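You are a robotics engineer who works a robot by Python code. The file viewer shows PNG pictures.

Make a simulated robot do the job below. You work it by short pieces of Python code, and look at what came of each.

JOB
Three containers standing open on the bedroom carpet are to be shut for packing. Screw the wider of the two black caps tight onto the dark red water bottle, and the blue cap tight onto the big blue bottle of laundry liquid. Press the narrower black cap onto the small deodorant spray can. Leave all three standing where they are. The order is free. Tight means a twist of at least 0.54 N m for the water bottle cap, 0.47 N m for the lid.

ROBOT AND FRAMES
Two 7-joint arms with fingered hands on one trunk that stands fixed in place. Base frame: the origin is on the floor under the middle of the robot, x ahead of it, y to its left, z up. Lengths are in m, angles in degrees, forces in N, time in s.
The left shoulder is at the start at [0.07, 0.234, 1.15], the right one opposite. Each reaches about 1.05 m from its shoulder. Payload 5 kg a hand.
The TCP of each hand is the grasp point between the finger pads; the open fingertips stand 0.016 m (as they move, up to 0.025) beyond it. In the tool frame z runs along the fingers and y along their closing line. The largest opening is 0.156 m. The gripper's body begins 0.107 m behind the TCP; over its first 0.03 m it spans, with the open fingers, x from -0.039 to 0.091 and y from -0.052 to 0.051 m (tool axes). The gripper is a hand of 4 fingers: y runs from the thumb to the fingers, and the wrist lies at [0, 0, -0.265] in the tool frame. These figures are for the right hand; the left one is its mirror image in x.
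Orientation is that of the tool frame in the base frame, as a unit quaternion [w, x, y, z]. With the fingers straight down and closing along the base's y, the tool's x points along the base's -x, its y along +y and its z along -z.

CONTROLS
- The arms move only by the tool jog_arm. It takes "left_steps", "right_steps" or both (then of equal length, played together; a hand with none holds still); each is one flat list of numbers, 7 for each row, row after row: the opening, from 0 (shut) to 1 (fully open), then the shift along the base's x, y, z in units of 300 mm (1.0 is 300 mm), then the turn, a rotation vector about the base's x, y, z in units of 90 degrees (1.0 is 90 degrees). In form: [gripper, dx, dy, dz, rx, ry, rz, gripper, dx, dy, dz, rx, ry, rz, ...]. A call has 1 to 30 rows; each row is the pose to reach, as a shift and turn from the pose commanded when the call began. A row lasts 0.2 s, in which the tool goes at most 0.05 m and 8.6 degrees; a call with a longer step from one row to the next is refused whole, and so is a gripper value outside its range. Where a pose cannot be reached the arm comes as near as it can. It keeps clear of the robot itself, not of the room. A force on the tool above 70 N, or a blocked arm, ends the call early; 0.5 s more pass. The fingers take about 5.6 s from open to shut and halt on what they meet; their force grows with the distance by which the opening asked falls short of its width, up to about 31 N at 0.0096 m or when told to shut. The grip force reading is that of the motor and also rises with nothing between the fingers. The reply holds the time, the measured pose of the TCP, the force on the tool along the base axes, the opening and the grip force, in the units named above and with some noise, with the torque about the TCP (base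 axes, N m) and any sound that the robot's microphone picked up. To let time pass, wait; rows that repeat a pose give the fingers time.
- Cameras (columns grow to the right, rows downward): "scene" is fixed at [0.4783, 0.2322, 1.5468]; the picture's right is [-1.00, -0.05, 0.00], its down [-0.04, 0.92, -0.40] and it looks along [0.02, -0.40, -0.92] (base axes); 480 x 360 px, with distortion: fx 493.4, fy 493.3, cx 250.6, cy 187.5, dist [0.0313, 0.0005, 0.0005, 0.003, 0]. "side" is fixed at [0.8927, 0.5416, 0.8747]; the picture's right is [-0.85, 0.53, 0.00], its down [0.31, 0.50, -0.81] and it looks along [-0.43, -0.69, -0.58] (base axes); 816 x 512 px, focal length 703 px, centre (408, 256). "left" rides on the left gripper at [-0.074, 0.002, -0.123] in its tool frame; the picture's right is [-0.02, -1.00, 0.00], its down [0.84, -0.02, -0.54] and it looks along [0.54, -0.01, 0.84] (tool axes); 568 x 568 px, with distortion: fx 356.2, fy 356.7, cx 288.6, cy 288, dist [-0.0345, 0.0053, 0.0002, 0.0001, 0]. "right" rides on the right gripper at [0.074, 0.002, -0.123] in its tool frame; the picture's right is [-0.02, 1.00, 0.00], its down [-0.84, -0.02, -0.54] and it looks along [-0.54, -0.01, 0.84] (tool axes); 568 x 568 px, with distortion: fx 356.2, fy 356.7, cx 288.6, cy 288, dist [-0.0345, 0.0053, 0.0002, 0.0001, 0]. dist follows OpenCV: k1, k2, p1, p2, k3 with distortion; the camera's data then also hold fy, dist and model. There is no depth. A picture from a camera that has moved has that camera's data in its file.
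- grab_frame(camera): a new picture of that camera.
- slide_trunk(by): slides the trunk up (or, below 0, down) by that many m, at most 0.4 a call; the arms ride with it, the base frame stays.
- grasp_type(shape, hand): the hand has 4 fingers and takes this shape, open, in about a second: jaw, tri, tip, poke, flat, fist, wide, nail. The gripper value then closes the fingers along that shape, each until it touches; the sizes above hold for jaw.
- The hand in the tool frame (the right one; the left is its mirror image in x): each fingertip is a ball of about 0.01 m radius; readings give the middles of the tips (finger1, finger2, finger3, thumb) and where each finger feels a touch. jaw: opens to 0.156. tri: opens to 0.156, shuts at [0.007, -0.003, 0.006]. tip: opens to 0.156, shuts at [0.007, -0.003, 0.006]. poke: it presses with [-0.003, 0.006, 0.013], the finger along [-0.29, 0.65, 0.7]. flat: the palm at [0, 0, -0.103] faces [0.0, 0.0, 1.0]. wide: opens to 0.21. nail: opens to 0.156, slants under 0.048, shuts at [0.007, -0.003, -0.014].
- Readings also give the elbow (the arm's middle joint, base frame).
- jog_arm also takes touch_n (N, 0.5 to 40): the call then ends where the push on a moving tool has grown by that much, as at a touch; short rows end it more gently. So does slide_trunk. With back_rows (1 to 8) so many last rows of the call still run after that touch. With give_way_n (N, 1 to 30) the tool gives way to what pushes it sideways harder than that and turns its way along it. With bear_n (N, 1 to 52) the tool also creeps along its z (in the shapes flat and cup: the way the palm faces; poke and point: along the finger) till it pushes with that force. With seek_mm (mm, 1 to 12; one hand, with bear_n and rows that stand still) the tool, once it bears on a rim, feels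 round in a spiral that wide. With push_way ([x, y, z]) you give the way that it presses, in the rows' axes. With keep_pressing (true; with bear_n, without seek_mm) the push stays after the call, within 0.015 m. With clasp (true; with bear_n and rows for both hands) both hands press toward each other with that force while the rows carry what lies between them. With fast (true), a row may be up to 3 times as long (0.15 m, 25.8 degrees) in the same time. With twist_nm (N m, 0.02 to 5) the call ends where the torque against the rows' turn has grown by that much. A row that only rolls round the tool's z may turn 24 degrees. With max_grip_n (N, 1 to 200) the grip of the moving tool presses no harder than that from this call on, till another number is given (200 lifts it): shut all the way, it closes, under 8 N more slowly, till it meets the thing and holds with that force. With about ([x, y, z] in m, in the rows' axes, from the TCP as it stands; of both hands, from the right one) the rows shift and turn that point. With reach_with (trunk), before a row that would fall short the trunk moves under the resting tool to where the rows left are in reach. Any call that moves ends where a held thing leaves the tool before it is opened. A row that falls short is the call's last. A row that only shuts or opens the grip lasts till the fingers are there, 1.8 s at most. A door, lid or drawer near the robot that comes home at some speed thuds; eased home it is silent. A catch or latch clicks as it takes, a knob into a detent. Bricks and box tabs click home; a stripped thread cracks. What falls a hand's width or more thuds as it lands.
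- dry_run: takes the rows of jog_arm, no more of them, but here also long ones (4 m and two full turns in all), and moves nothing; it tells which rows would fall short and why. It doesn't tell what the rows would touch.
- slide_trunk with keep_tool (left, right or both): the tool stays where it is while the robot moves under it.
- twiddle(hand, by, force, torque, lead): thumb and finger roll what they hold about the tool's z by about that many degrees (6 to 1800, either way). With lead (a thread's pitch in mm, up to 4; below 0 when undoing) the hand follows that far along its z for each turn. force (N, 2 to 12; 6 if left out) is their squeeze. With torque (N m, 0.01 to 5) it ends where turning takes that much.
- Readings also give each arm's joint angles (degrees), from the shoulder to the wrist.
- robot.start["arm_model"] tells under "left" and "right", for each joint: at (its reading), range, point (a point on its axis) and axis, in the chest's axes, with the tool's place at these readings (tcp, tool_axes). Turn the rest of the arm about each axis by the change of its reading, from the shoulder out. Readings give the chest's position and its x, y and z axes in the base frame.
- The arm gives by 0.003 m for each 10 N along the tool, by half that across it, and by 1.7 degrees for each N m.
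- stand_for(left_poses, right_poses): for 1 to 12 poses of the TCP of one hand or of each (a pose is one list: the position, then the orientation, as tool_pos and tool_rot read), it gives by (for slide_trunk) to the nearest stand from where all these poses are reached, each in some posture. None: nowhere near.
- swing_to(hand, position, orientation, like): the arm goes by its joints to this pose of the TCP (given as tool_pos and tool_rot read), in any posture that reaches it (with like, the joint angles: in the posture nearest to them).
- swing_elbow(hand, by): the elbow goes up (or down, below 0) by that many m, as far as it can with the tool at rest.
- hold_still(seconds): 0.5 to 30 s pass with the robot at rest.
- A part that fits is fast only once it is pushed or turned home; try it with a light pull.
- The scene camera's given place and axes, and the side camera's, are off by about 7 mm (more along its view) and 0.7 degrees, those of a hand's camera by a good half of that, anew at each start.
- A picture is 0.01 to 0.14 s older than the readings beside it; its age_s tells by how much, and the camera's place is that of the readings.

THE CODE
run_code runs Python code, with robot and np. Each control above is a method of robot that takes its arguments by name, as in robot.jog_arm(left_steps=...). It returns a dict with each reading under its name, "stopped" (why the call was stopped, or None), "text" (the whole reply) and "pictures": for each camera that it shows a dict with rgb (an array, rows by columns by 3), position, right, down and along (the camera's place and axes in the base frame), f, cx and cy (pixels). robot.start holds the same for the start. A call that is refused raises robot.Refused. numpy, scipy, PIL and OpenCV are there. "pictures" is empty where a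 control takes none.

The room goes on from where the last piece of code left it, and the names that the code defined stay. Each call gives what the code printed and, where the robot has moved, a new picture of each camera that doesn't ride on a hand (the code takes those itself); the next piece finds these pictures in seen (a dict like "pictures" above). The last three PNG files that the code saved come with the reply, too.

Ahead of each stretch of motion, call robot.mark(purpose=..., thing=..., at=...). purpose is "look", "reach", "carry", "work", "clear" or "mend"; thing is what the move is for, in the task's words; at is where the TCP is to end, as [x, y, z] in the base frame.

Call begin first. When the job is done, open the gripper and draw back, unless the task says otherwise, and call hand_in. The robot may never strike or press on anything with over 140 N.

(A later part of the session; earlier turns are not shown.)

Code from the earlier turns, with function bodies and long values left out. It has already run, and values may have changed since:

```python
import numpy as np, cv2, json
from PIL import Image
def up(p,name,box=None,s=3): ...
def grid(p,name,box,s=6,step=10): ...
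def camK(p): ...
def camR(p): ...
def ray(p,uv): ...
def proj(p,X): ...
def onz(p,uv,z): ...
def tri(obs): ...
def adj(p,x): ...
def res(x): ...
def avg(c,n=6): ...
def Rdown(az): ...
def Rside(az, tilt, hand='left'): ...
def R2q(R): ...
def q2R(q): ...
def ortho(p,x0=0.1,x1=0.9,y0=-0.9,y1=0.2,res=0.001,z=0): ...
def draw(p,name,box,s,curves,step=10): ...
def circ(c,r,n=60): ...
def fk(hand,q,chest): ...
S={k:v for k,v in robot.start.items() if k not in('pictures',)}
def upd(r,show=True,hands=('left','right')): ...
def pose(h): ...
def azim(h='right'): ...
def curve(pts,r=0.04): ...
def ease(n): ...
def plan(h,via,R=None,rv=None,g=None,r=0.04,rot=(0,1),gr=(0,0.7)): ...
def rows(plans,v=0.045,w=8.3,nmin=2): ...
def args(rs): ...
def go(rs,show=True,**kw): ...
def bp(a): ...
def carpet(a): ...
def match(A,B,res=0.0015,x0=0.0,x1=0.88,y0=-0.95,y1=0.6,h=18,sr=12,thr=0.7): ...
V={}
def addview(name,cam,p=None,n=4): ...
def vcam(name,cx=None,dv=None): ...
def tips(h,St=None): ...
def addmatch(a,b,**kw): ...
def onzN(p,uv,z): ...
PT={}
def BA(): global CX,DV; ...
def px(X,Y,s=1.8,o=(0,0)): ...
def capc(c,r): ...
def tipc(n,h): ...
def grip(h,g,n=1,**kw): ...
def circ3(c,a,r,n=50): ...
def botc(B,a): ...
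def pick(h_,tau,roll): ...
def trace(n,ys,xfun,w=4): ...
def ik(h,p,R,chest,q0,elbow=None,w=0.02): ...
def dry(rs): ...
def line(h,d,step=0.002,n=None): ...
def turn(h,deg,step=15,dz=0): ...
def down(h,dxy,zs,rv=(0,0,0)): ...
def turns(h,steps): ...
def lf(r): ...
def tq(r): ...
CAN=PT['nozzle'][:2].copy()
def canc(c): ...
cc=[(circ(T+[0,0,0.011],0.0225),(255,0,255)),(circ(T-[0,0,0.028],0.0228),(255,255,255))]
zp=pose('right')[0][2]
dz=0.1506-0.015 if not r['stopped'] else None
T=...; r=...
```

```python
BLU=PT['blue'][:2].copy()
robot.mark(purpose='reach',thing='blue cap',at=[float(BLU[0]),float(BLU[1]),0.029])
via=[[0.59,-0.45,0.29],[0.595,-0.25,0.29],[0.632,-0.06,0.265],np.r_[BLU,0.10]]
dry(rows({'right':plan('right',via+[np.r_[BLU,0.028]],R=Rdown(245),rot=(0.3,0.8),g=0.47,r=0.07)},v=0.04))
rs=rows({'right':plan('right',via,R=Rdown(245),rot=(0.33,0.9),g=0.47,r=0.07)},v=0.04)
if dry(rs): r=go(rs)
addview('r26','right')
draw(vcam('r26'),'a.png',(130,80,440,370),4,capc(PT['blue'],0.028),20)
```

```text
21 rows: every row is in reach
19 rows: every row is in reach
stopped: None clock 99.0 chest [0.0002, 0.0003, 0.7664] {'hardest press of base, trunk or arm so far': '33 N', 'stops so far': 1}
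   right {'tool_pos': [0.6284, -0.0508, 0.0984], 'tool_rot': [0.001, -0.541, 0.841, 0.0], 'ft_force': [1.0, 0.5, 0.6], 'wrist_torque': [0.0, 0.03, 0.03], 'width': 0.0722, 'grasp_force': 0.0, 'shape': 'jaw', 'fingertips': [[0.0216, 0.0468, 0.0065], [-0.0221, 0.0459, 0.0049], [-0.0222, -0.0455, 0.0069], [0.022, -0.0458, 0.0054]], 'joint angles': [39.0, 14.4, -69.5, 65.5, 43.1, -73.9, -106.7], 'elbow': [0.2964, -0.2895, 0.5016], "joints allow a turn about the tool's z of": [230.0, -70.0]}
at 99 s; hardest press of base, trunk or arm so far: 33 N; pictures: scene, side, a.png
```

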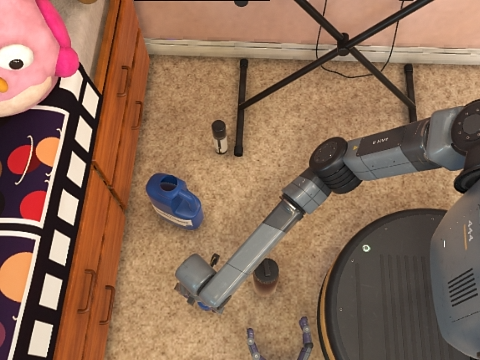

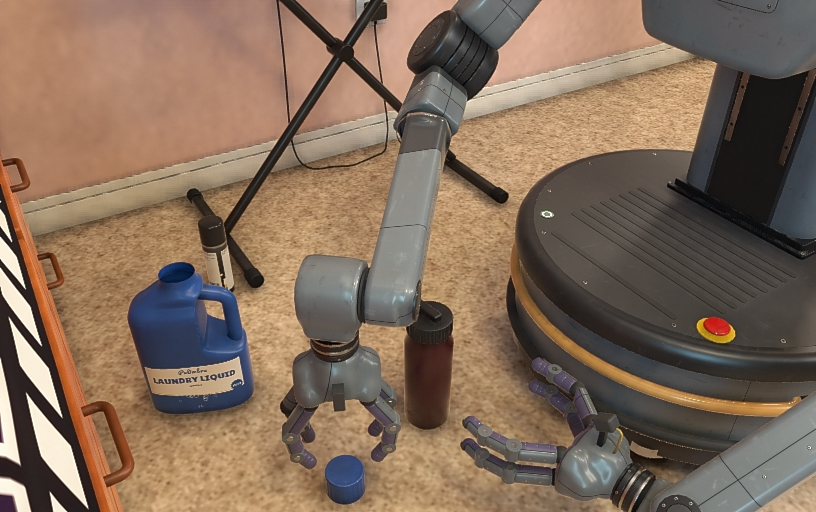

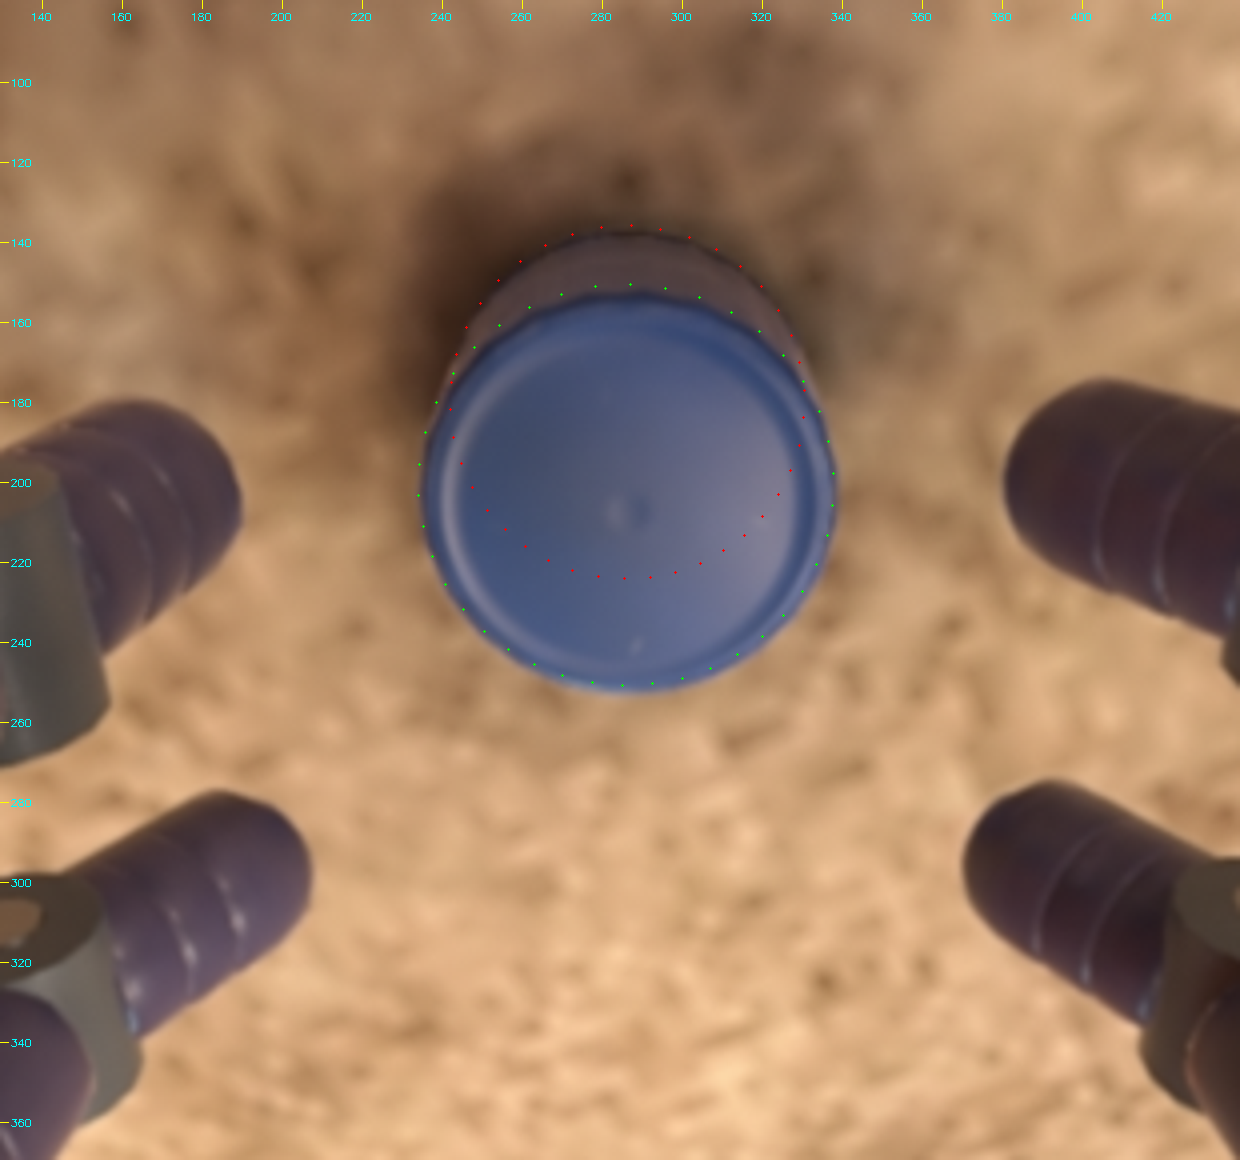

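```python
rs=rows({'right':plan('right',[np.r_[BLU,0.03]],R=Rdown(245))},v=0.025)
if dry(rs): r=go(rs,show=False)
r=grip('right',0.0,n=2,max_grip_n=31)
zc=pose('right')[0][2]-0.001
addview('r27','right'); T=pose('right')[0]
draw(vcam('r27'),'a.png',(130,110,440,400),3,capc(np.r_[T[:2],0.0395],0.028),20)
JUG=PT['jug'].copy()
if all(t is not None for t in S['right_touch']) and 0.03<S['right_width']<0.045:
    robot.mark(purpose='carry',thing='blue cap',at=[float(JUG[0]),float(JUG[1]),0.27])
    rs=rows({'right':plan('right',[[0.635,-0.05,0.17],[0.68,-0.15,0.32],np.r_[JUG[:2],0.325]],R=Rdown(248),r=0.08)},v=0.035)
    if dry(rs): r=go(rs)
    for c in('right','side'): addview(c+'28',c)
    T=pose('right')[0]; cc=[(circ(T+[0,0,0.0385-zc],0.028),(255,0,255)),(circ(T-[0,0,zc],0.028),(255,255,255))]
    cj=[(circ(JUG,0.0245),(0,255,0))]
    draw(vcam('right28'),'b.png',(200,90,380,240),6,cj+cc,10);draw(vcam('side28'),'c.png',(120,205,230,305),10,cj+cc)
```

```text
4 rows: every row is in reach
stopped: None clock 102.4 chest [0.0003, 0.0003, 0.7664] {'hardest press of base, trunk or arm so far': '33 N', 'stops so far': 1}
   right {'tool_pos': [0.6338, -0.0508, 0.0311], 'tool_rot': [0.0, -0.537, 0.844, 0.0], 'ft_force': [1.3, 0.6, 0.7], 'mean force': [-0.04, 0.09, 0.02], 'wrist_torque': [-0.06, -0.01, 0.0], 'width': 0.0369, 'grasp_force': 30.6, 'shape': 'jaw', 'fingertips': [[0.0218, 0.0271, 0.0061], [-0.0226, 0.0252, 0.0052], [-0.0223, -0.0247, 0.0043], [0.024, -0.0221, 0.0044]], 'touch': [[0.0186, 0.0232, 0.0042], [-0.0169, 0.0226, 0.0126], [-0.0192, -0.0203, 0.0051], [0.02, -0.0195, 0.0036]], 'joint angles': [39.4, 6.0, -71.5, 47.0, 44.1, -64.2, -111.6], 'elbow': [0.3005, -0.2391, 0.501], "joints allow a turn about the tool's z of": [280.0, -70.0]}
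17 rows: every row is in reach
stopped: None clock 106.3 chest [0.0003, 0.0002, 0.7664] {'hardest press of base, trunk or arm so far': '33 N', 'stops so far': 1}
   right {'tool_pos': [0.7421, -0.3351, 0.3259], 'tool_rot': [-0.002, -0.555, 0.832, 0.0], 'ft_force': [-0.7, -0.7, 0.1], 'wrist_torque': [0.01, 0.0, 0.0], 'width': 0.0369, 'grasp_force': 30.8, 'shape': 'jaw', 'fingertips': [[0.0223, 0.0284, 0.0056], [-0.0225, 0.0264, 0.0049], [-0.0223, -0.0247, 0.0043], [0.0232, -0.0253, 0.0049]], 'touch': [[0.019, 0.0229, 0.0044], [-0.0185, 0.0226, 0.0058], [-0.0182, -0.0202, 0.0061], [0.0189, -0.0196, 0.0049]], 'joint angles': [52.3, 36.4, -52.7, 70.9, 58.1, -91.3, -133.1], 'elbow': [0.321, -0.4211, 0.6], "joints allow a turn about the tool's z of": [340.0, -40.0]}
at 106 s; hardest press of base, trunk or arm so far: 33 N; pictures: scene, side, a.png, b.png, c.png
```

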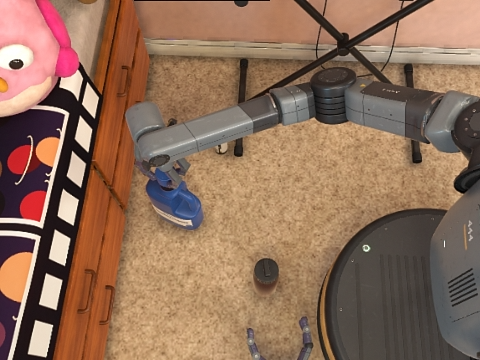

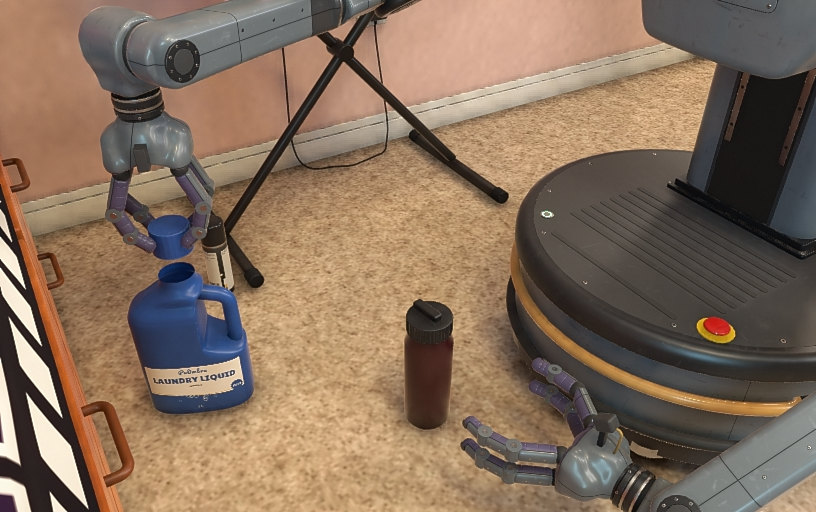

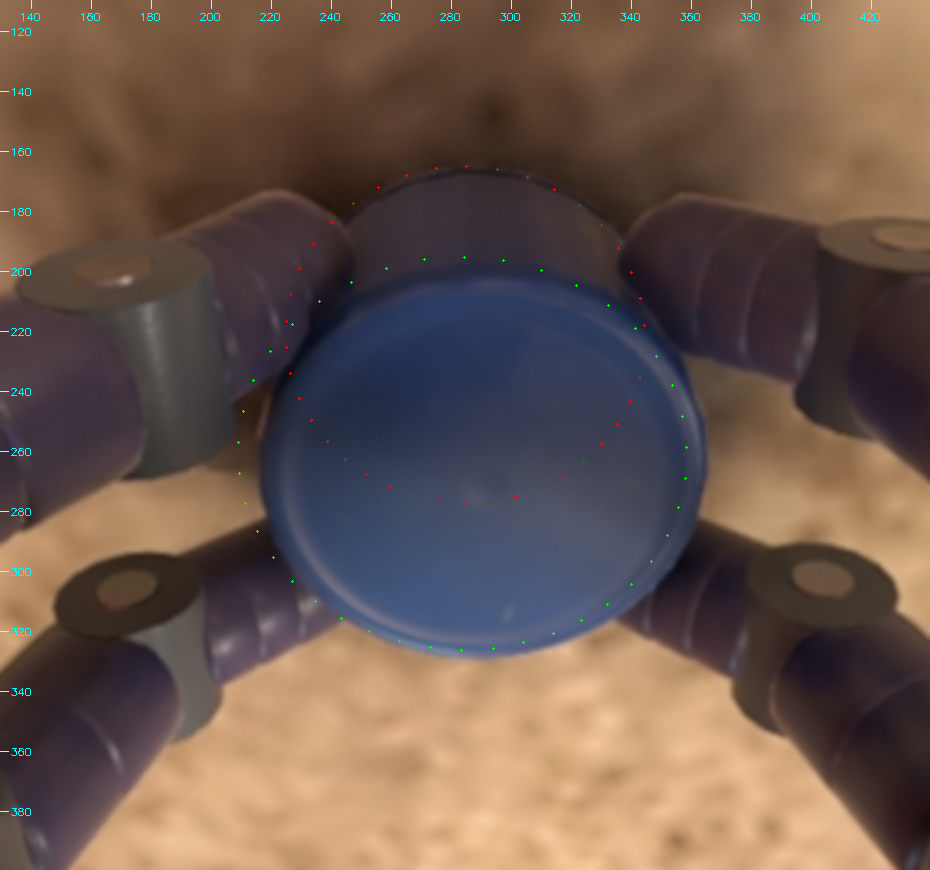

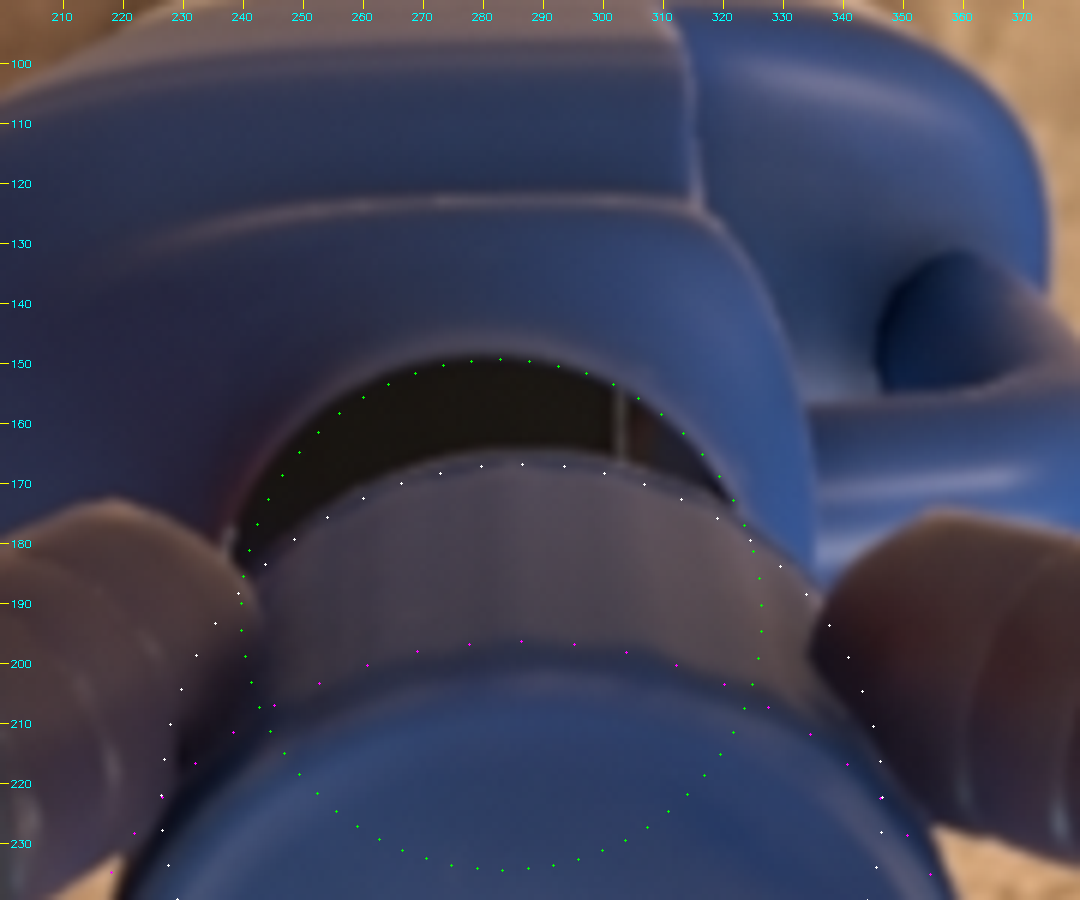

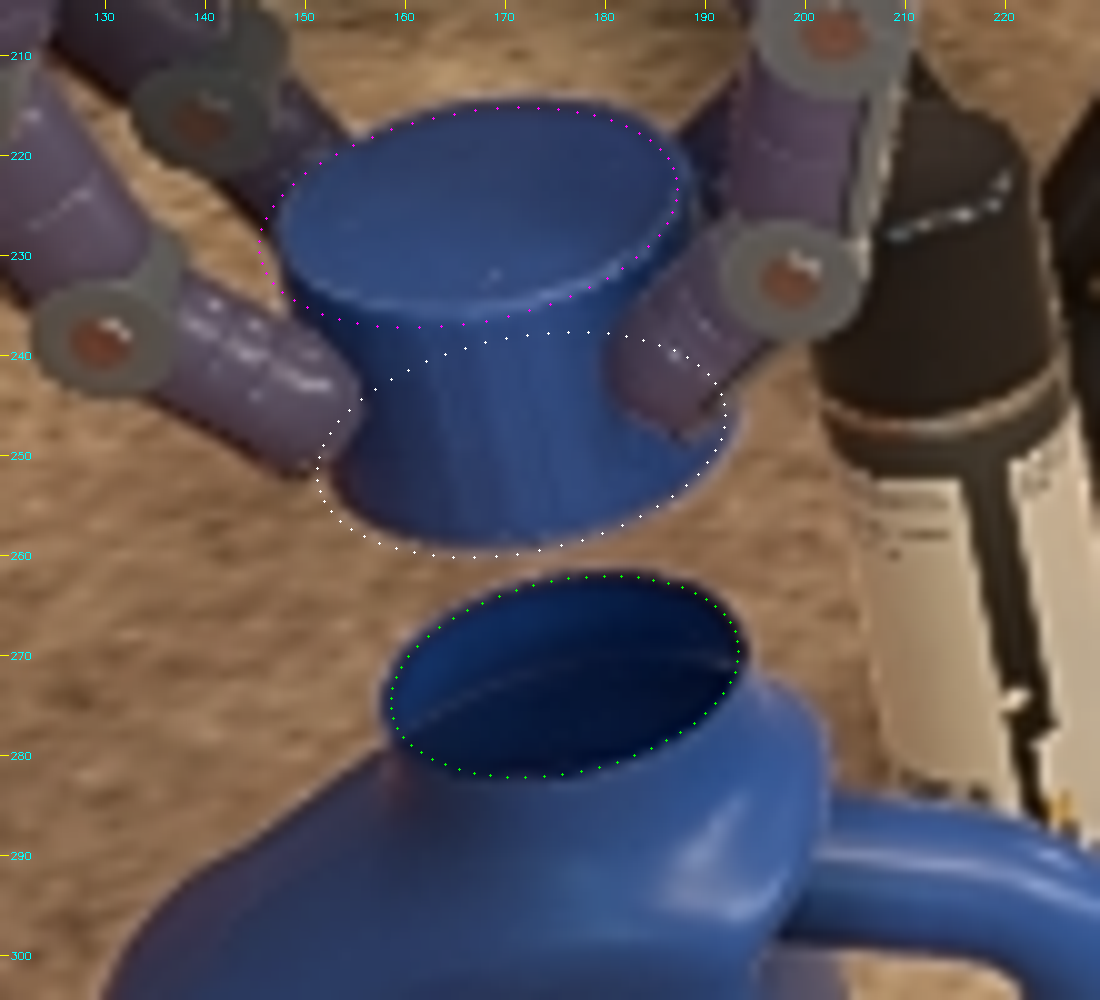

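```python
r=go(line('right',[0.003,-0.003,-0.03],n=4))
for c in('right','side','scene'): addview(c+'29',c)
T,R=pose('right'); C=T+R[:,1]*0.0012; cc=[(circ(C+[0,0,0.0385-zc],0.028),(255,0,255)),(circ(C-[0,0,zc],0.0284),(255,255,255))]
cj=[(circ(JUG,0.0253),(0,255,0))]
ideal=[(circ(np.r_[JUG[:2],T[2]+0.0385-zc],0.028),(255,255,0)),(circ(np.r_[JUG[:2],T[2]-zc],0.0284),(255,255,0))]
draw(vcam('right29'),'a.png',(190,90,390,340),5,cj+cc,10);draw(vcam('side29'),'b.png',(125,220,225,305),11,cj+ideal)
print(C,JUG)
```

```text
stopped: None clock 107.6 chest [0.0002, 0.0003, 0.7663] {'hardest press of base, trunk or arm so far': '33 N', 'stops so far': 1}
   right {'tool_pos': [0.7443, -0.3387, 0.295], 'tool_rot': [-0.002, -0.558, 0.83, 0.001], 'ft_force': [1.8, 0.7, -0.1], 'wrist_torque': [0.06, -0.02, 0.04], 'width': 0.0371, 'grasp_force': 30.8, 'shape': 'jaw', 'fingertips': [[0.0223, 0.0284, 0.0056], [-0.0225, 0.0264, 0.0049], [-0.0223, -0.0247, 0.0043], [0.0239, -0.0236, 0.0048]], 'touch': [[0.0192, 0.0225, 0.0043], [-0.0184, 0.0227, 0.0052], [-0.0186, -0.0197, 0.0052], [0.0201, -0.0199, 0.0048]], 'joint angles': [51.5, 34.9, -53.6, 67.0, 57.4, -88.1, -135.3], 'elbow': [0.3199, -0.4135, 0.592], "joints allow a turn about the tool's z of": [340.0, -40.0]}
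[ 0.7432 -0.3382  0.295 ] [ 0.7432 -0.3377  0.2532]
at 108 s; hardest press of base, trunk or arm so far: 33 N; pictures: scene, side, a.png, b.png
```

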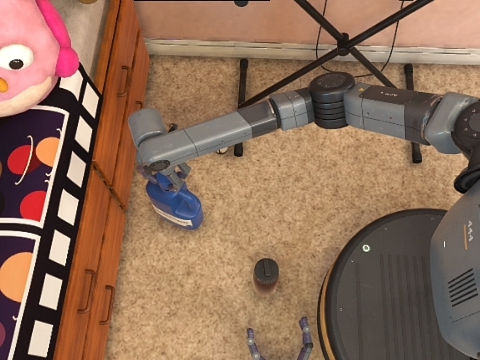

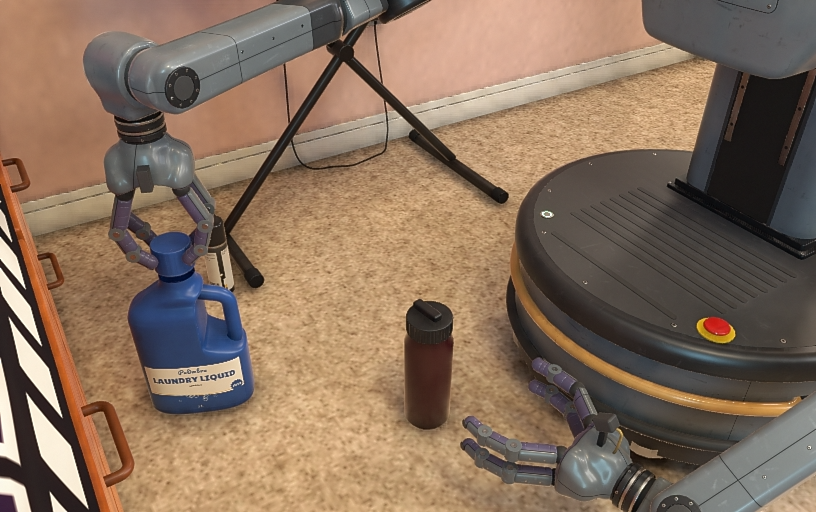

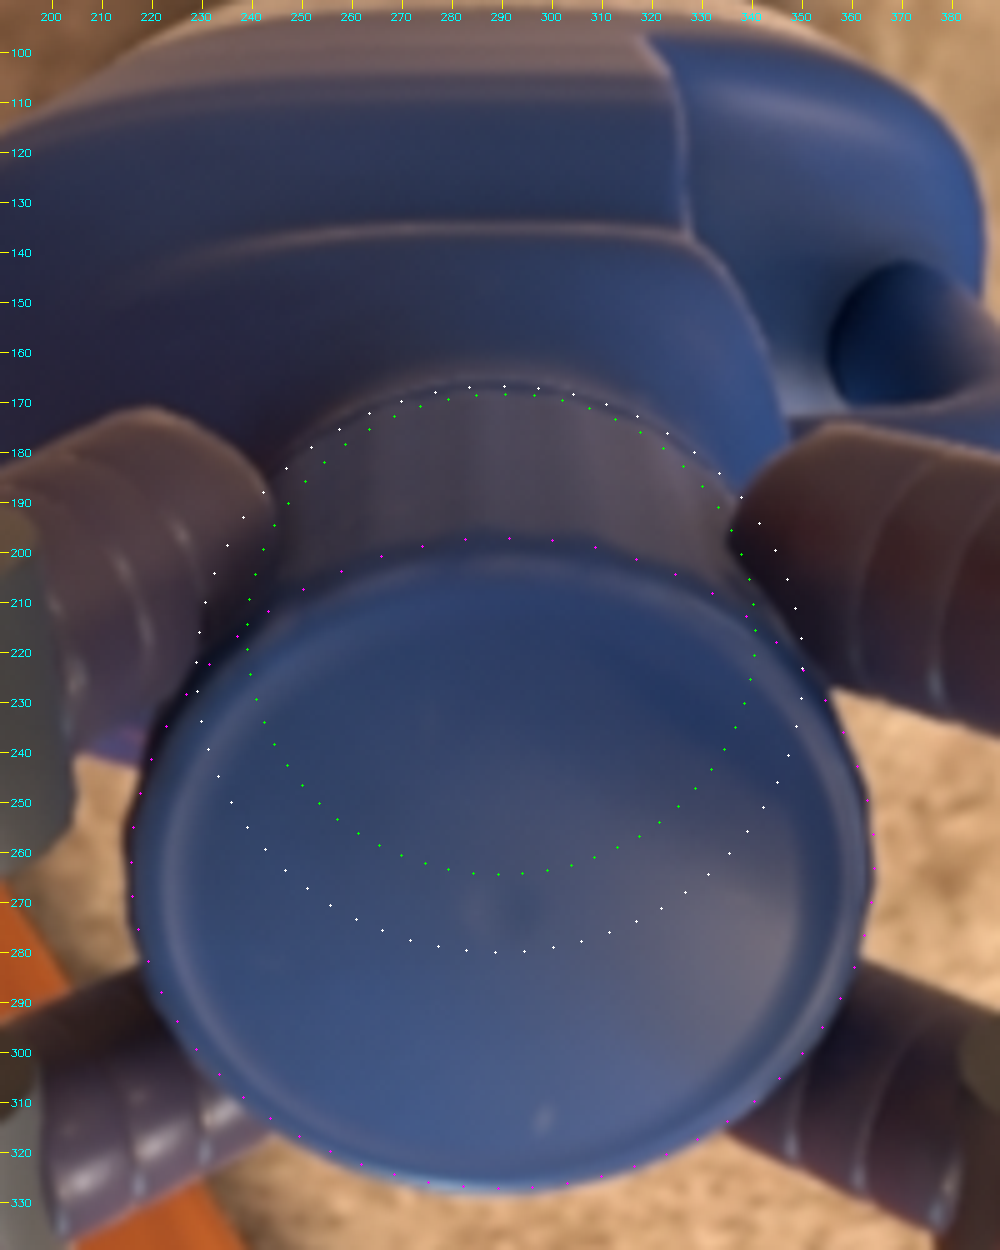

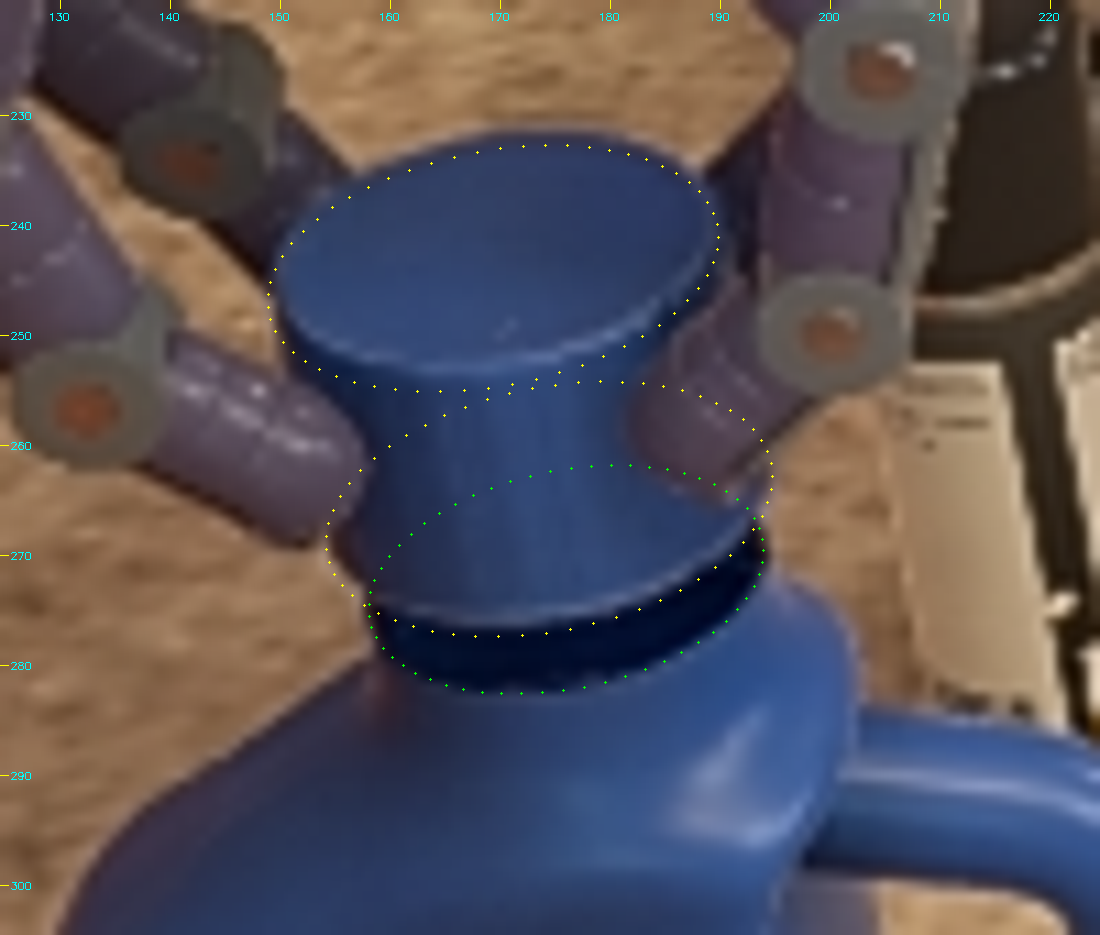

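```python
r=go(down('right',(0.0007,0.0009),np.r_[0.004,0.008,np.arange(0.010,0.038,0.002)]),touch_n=4)
for c in('right','side','scene'): addview(c+'30',c)
T,R=pose('right')
ideal=[(circ(np.r_[JUG[:2],T[2]+0.0385-zc+0.001],0.028),(255,255,0)),(circ(np.r_[JUG[:2],T[2]-zc+0.001],0.0284),(255,255,0))]
draw(vcam('right30'),'a.png',(190,90,390,340),4,ideal,10);draw(vcam('side30'),'b.png',(125,230,225,315),11,ideal)
```

```text
stopped: stopped in row 9 (right hand): the force on the tool changed by as much as was asked; the commanded pose now lies on the row's line, as far along as the tool got clock 109.9 chest [0.0003, 0.0002, 0.7664] {'hardest press of base, trunk or arm so far': '33 N', 'stops so far': 1, 'stopped in row 9 (right hand)': "the force on the tool changed by as much as was asked; the commanded pose now lies on the row's line, as far along as the tool got"}
   right {'tool_pos': [0.7451, -0.3378, 0.2798], 'tool_rot': [-0.003, -0.558, 0.83, 0.002], 'ft_force': [0.8, -0.1, 1.4], 'wrist_torque': [0.09, 0.08, -0.02], 'width': 0.037, 'grasp_force': 31.4, 'shape': 'jaw', 'fingertips': [[0.0223, 0.0284, 0.0056], [-0.0225, 0.0264, 0.0049], [-0.0223, -0.0247, 0.0043], [0.0239, -0.0236, 0.0048]], 'touch': [[0.0198, 0.022, 0.0052], [-0.0182, 0.0222, 0.0052], [-0.0188, -0.0204, 0.0047], [0.0201, -0.0204, 0.0043]], 'joint angles': [51.1, 33.8, -54.1, 64.9, 57.0, -86.6, -135.9], 'elbow': [0.3222, -0.4063, 0.5887], "joints allow a turn about the tool's z of": [340.0, -40.0]}
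at 110 s; hardest press of base, trunk or arm so far: 33 N; pictures: scene, side, a.png, b.png
```

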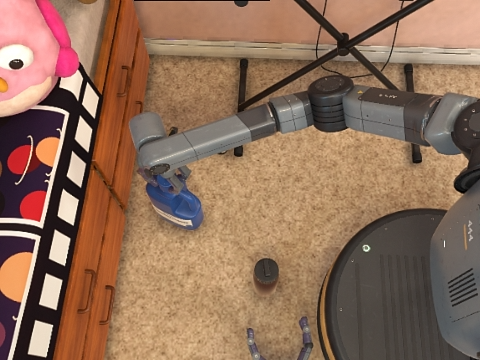

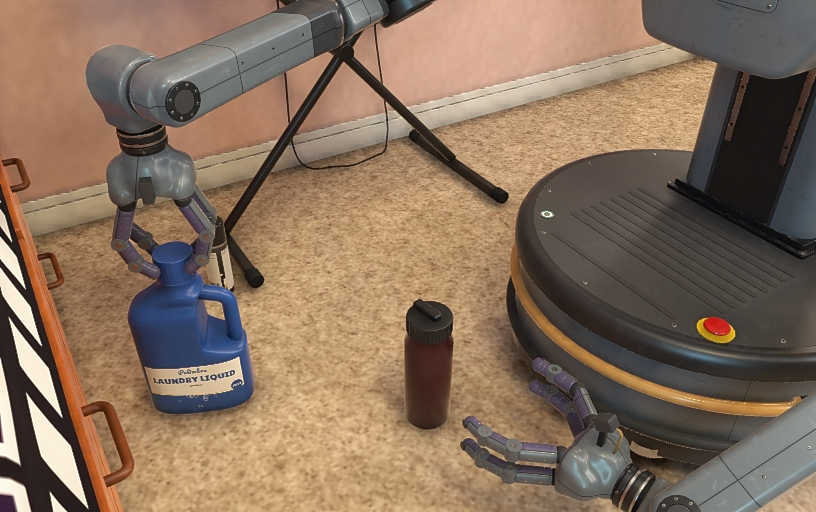

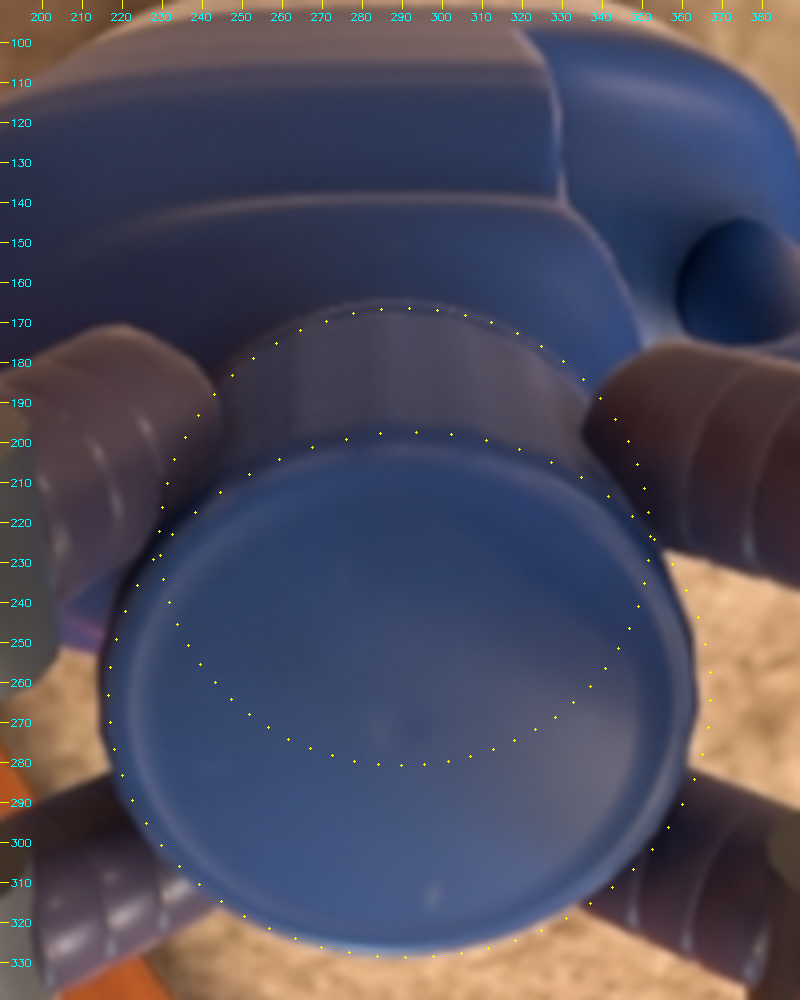

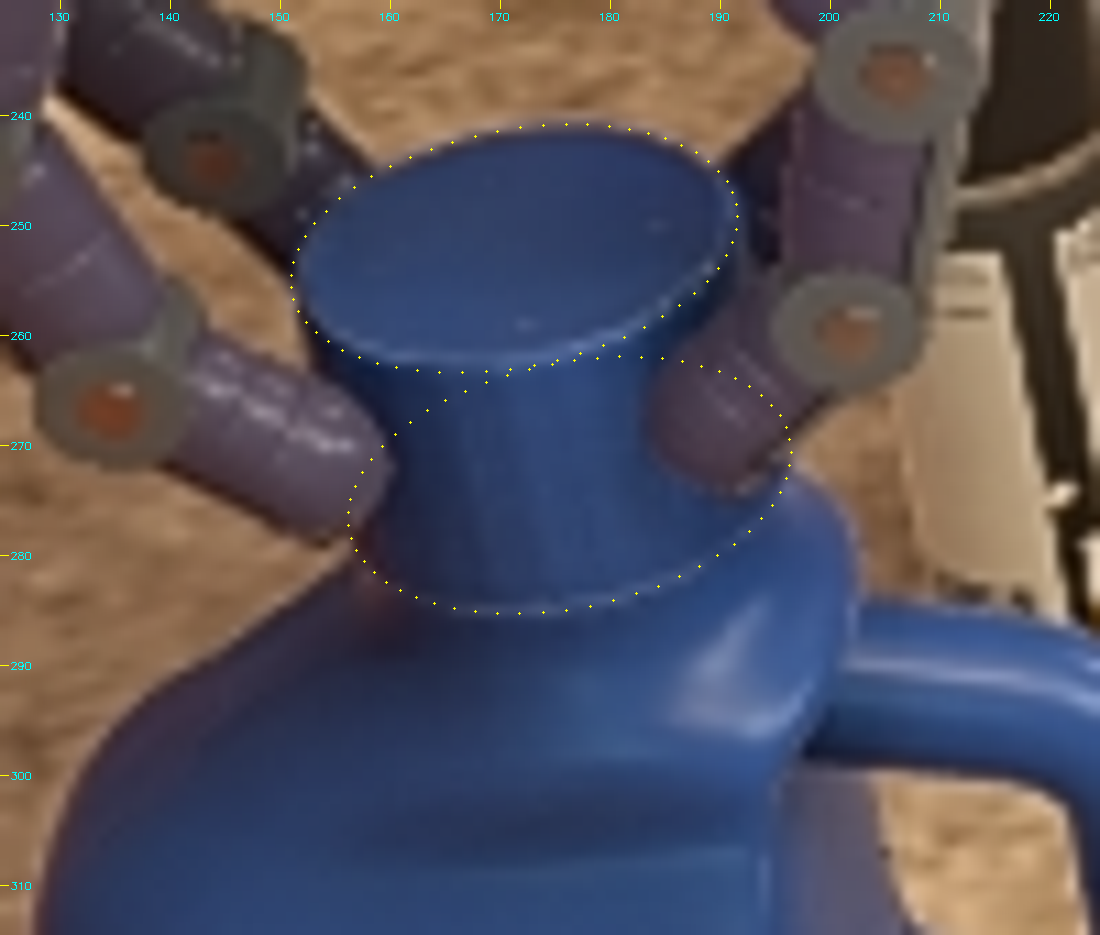

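```python
robot.mark(purpose='work',thing='blue cap',at=[0.744,-0.338,0.276])
def ab(): return [float(x) for x in pose('right')[1][:,1]*0.0011*np.array([1,1,0])]
def jugshift(n):
    a=V['side']['p']['rgb'].mean(2).astype(np.float32); b=V[n]['p']['rgb'].mean(2).astype(np.float32); o=[]
    for x0,y0,x1,y1 in[(142,360,180,398),(215,352,248,395)]:
        M=np.eye(2,3,dtype=np.float32); _,M=cv2.findTransformECC(a[y0:y1,x0:x1],b[y0:y1,x0:x1],M,cv2.MOTION_TRANSLATION); o.append(np.round(M[:,2],2))
    return o
rs=turns('right',[6,10]+[13]*9)
if dry(rs): r=go(rs,bear_n=10,twist_nm=0.25,about=ab()); print(azim())
for c in('right','side'): addview(c+'31',c)
print(jugshift('side30'),jugshift('side31'))
draw(vcam('side31'),'b.png',(125,230,225,315),11,ideal); up(V['right31']['p'],'a.png',s=1.6)
```

```text
11 rows: every row is in reach
stopped: None clock 112.6 chest [-0.0017, -0.0003, 0.7668] {'hardest press of base, trunk or arm so far': '33 N', 'stops so far': 1}
   right {'tool_pos': [0.7431, -0.3389, 0.2775], 'tool_rot': [0.001, 0.538, 0.843, 0.003], 'ft_force': [-1.9, -1.7, 11.6], 'wrist_torque': [0.01, -0.13, 0.07], 'width': 0.0371, 'grasp_force': 31.4, 'shape': 'jaw', 'fingertips': [[0.0223, 0.0284, 0.0056], [-0.0225, 0.0264, 0.0049], [-0.0223, -0.0247, 0.0043], [0.0239, -0.0236, 0.0048]], 'touch': [[0.0193, 0.0223, 0.005], [-0.0174, 0.0226, 0.0036], [-0.0187, -0.0201, 0.005], [0.0198, -0.0203, 0.005]], 'joint angles': [42.6, 24.9, -33.7, 63.4, 39.5, -92.7, -9.7], 'elbow': [0.3112, -0.3647, 0.5476], "joints allow a turn about the tool's z of": [200.0, -170.0]}
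114.90848412652362
[array([ 0.2 , -0.16], dtype=float32), array([-0.03,  0.05], dtype=float32)] [array([-0.08, -0.13], dtype=float32), array([-0.17,  0.46], dtype=float32)]
at 113 s; hardest press of base, trunk or arm so far: 33 N; pictures: scene, side, b.png, a.png
```

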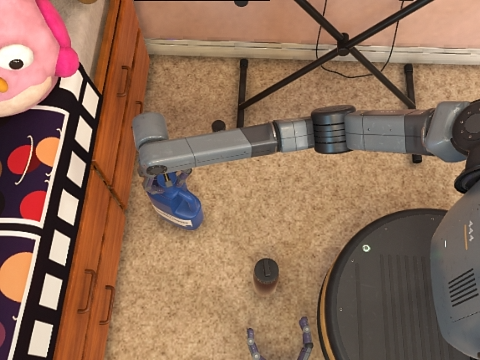

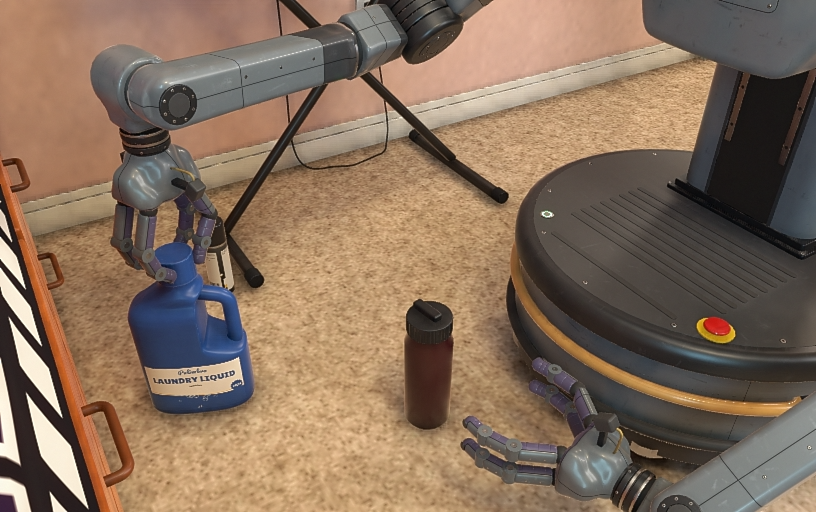

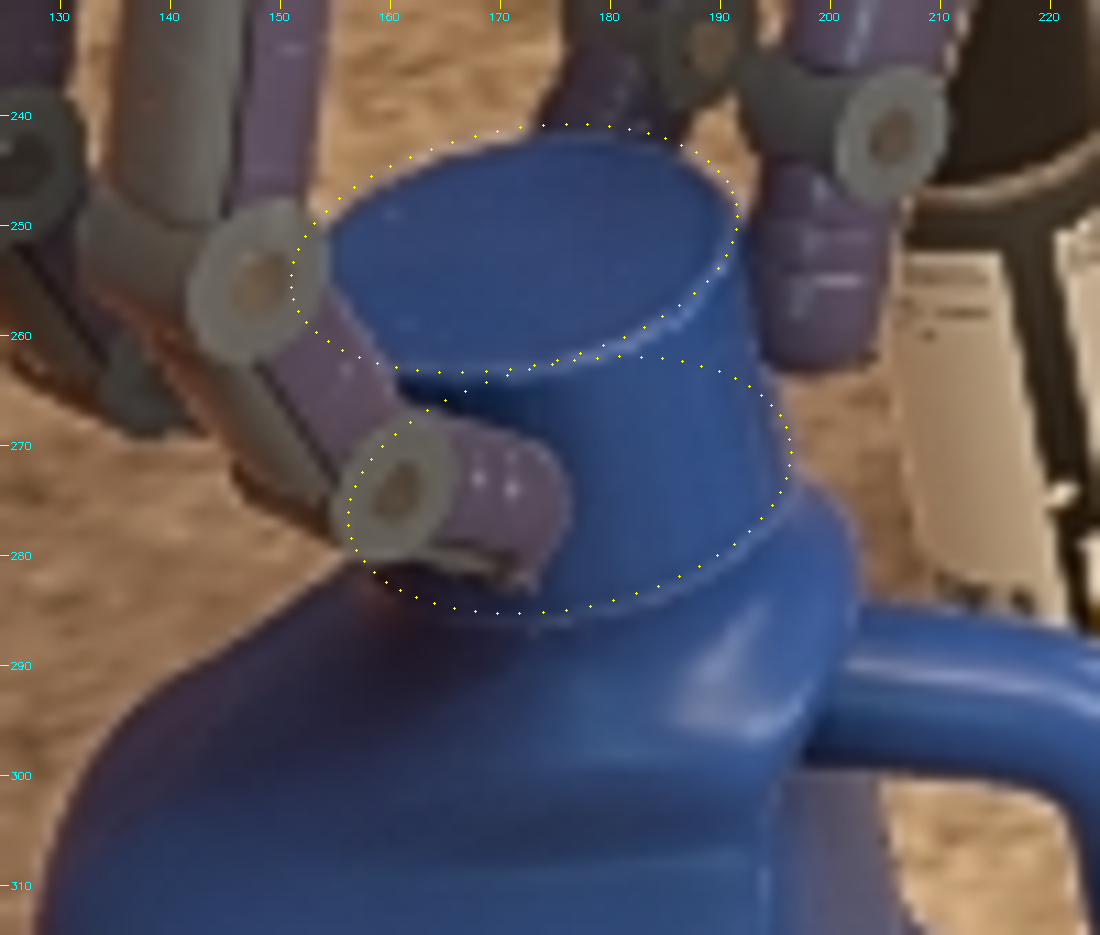

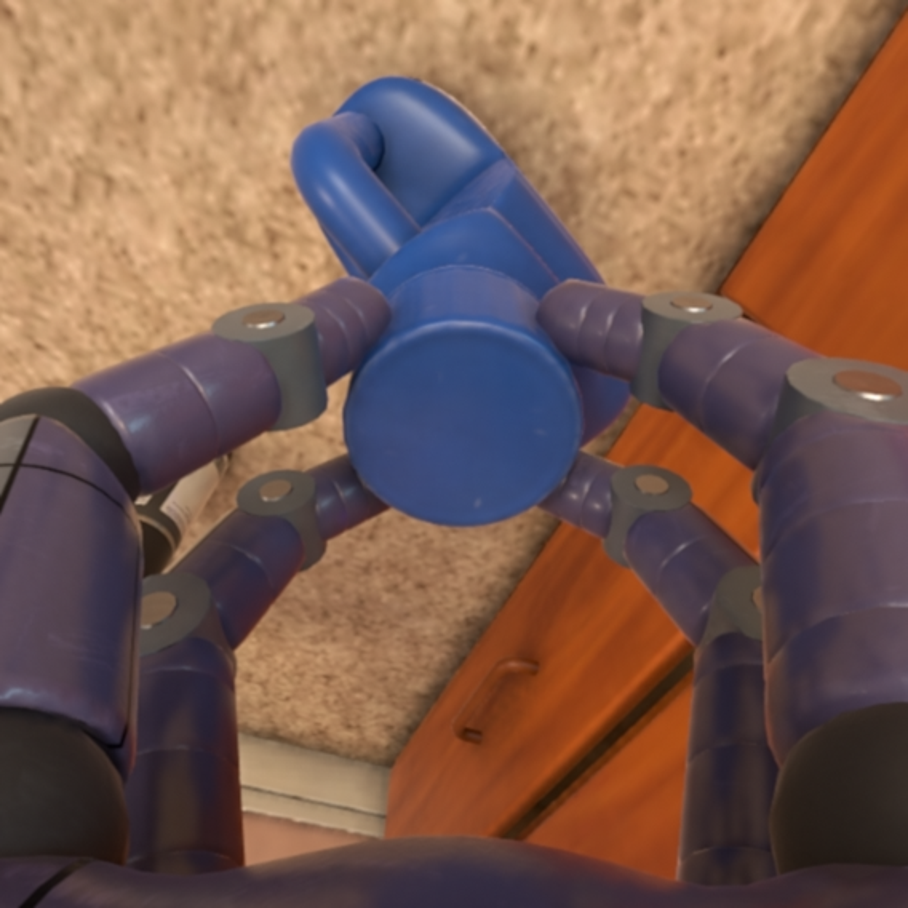

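```python
rs=turns('right',[6]+[10]*7+[6]*11)
if dry(rs): r=go(rs,bear_n=22,twist_nm=0.25,about=ab()); print(azim())
for c in('right','side'): addview(c+'32',c)
print(jugshift('side32'))
draw(vcam('side32'),'b.png',(125,230,225,315),9,ideal)
```

```text
19 rows: every row is in reach
stopped: stopped in row 18 (right hand): the torque grew by the amount asked; the commanded pose is now the measured one clock 116.5 chest [0.0009, 0.0004, 0.7657] {'hardest press of base, trunk or arm so far': '33 N', 'stops so far': 1, 'stopped in row 18 (right hand)': 'the torque grew by the amount asked; the commanded pose is now the measured one'}
   right {'tool_pos': [0.7454, -0.3339, 0.2762], 'tool_rot': [0.003, 0.997, -0.077, 0.003], 'ft_force': [-0.8, 1.2, 4.0], 'wrist_torque': [0.03, 0.14, -0.03], 'width': 0.0369, 'grasp_force': 31.1, 'shape': 'jaw', 'fingertips': [[0.0223, 0.0284, 0.0056], [-0.0225, 0.0257, 0.0036], [-0.0223, -0.0247, 0.0043], [0.0239, -0.0236, 0.0048]], 'touch': [[0.0192, 0.023, 0.0052], [-0.0184, 0.0218, 0.0042], [-0.0189, -0.02, 0.005], [0.0207, -0.0203, 0.0057]], 'joint angles': [39.8, 10.0, -11.2, 58.7, 14.5, -96.6, 103.1], 'elbow': [0.316, -0.2875, 0.5229], "joints allow a turn about the tool's z of": [80.0, -290.0]}
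351.16845227392014
[array([-2.13,  0.96], dtype=float32), array([-2.68,  3.28], dtype=float32)]
at 117 s; hardest press of base, trunk or arm so far: 33 N; pictures: scene, side, b.png
```

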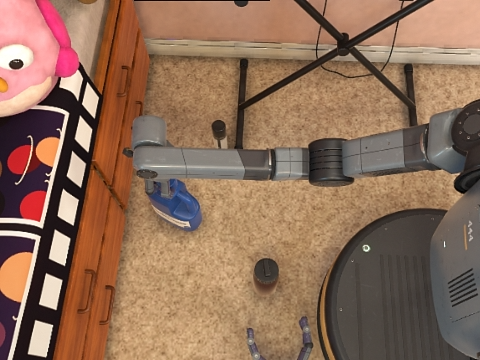

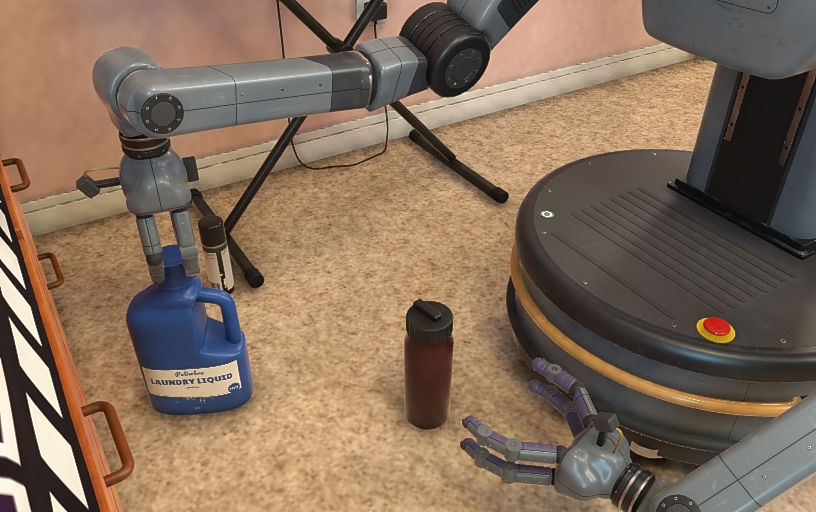

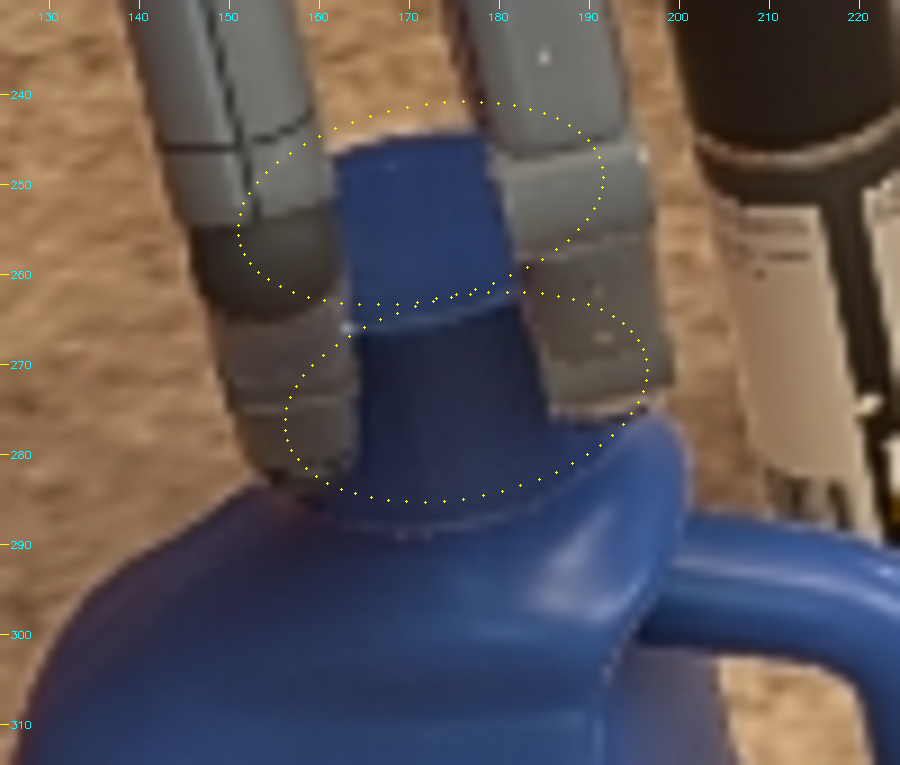

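```python
rs=turns('right',[0,0,0,0,0,1.25,1.25,1.25,1.25])
r=go(rs,show=False,bear_n=32,twist_nm=0.85,about=ab()); tq(r)
for c in('right','side'): addview(c+'33',c)
print(jugshift('side33'),r['right_touch'])
a=np.hstack([V[n]['p']['rgb'][60:400,140:440] for n in('right32','right33')]).astype(np.uint8); Image.fromarray(a).resize((1500,850),Image.BICUBIC).save('a.png')
```

```text
None az 346.8 [0.7486, -0.3338, 0.2751] F [-4.8, 6.2, 31.2] Tq [0.06, 0.19, 0.32] | L [-0.7, -0.2, -0.6] [0.01, 0.02, -0.02] [40.1, 9.3, -10.5, 57.5, 13.4, -95.7, 107.1] {'stops so far': 1}
[array([-3.84,  1.42], dtype=float32), array([-5.07,  5.5 ], dtype=float32)] [[0.0199, 0.0224, 0.0042], [-0.0175, 0.0228, 0.0039], [-0.0187, -0.0199, 0.0049], [0.0201, -0.0197, 0.0047]]
at 119 s; hardest press of base, trunk or arm so far: 33 N; pictures: scene, side, a.png
```

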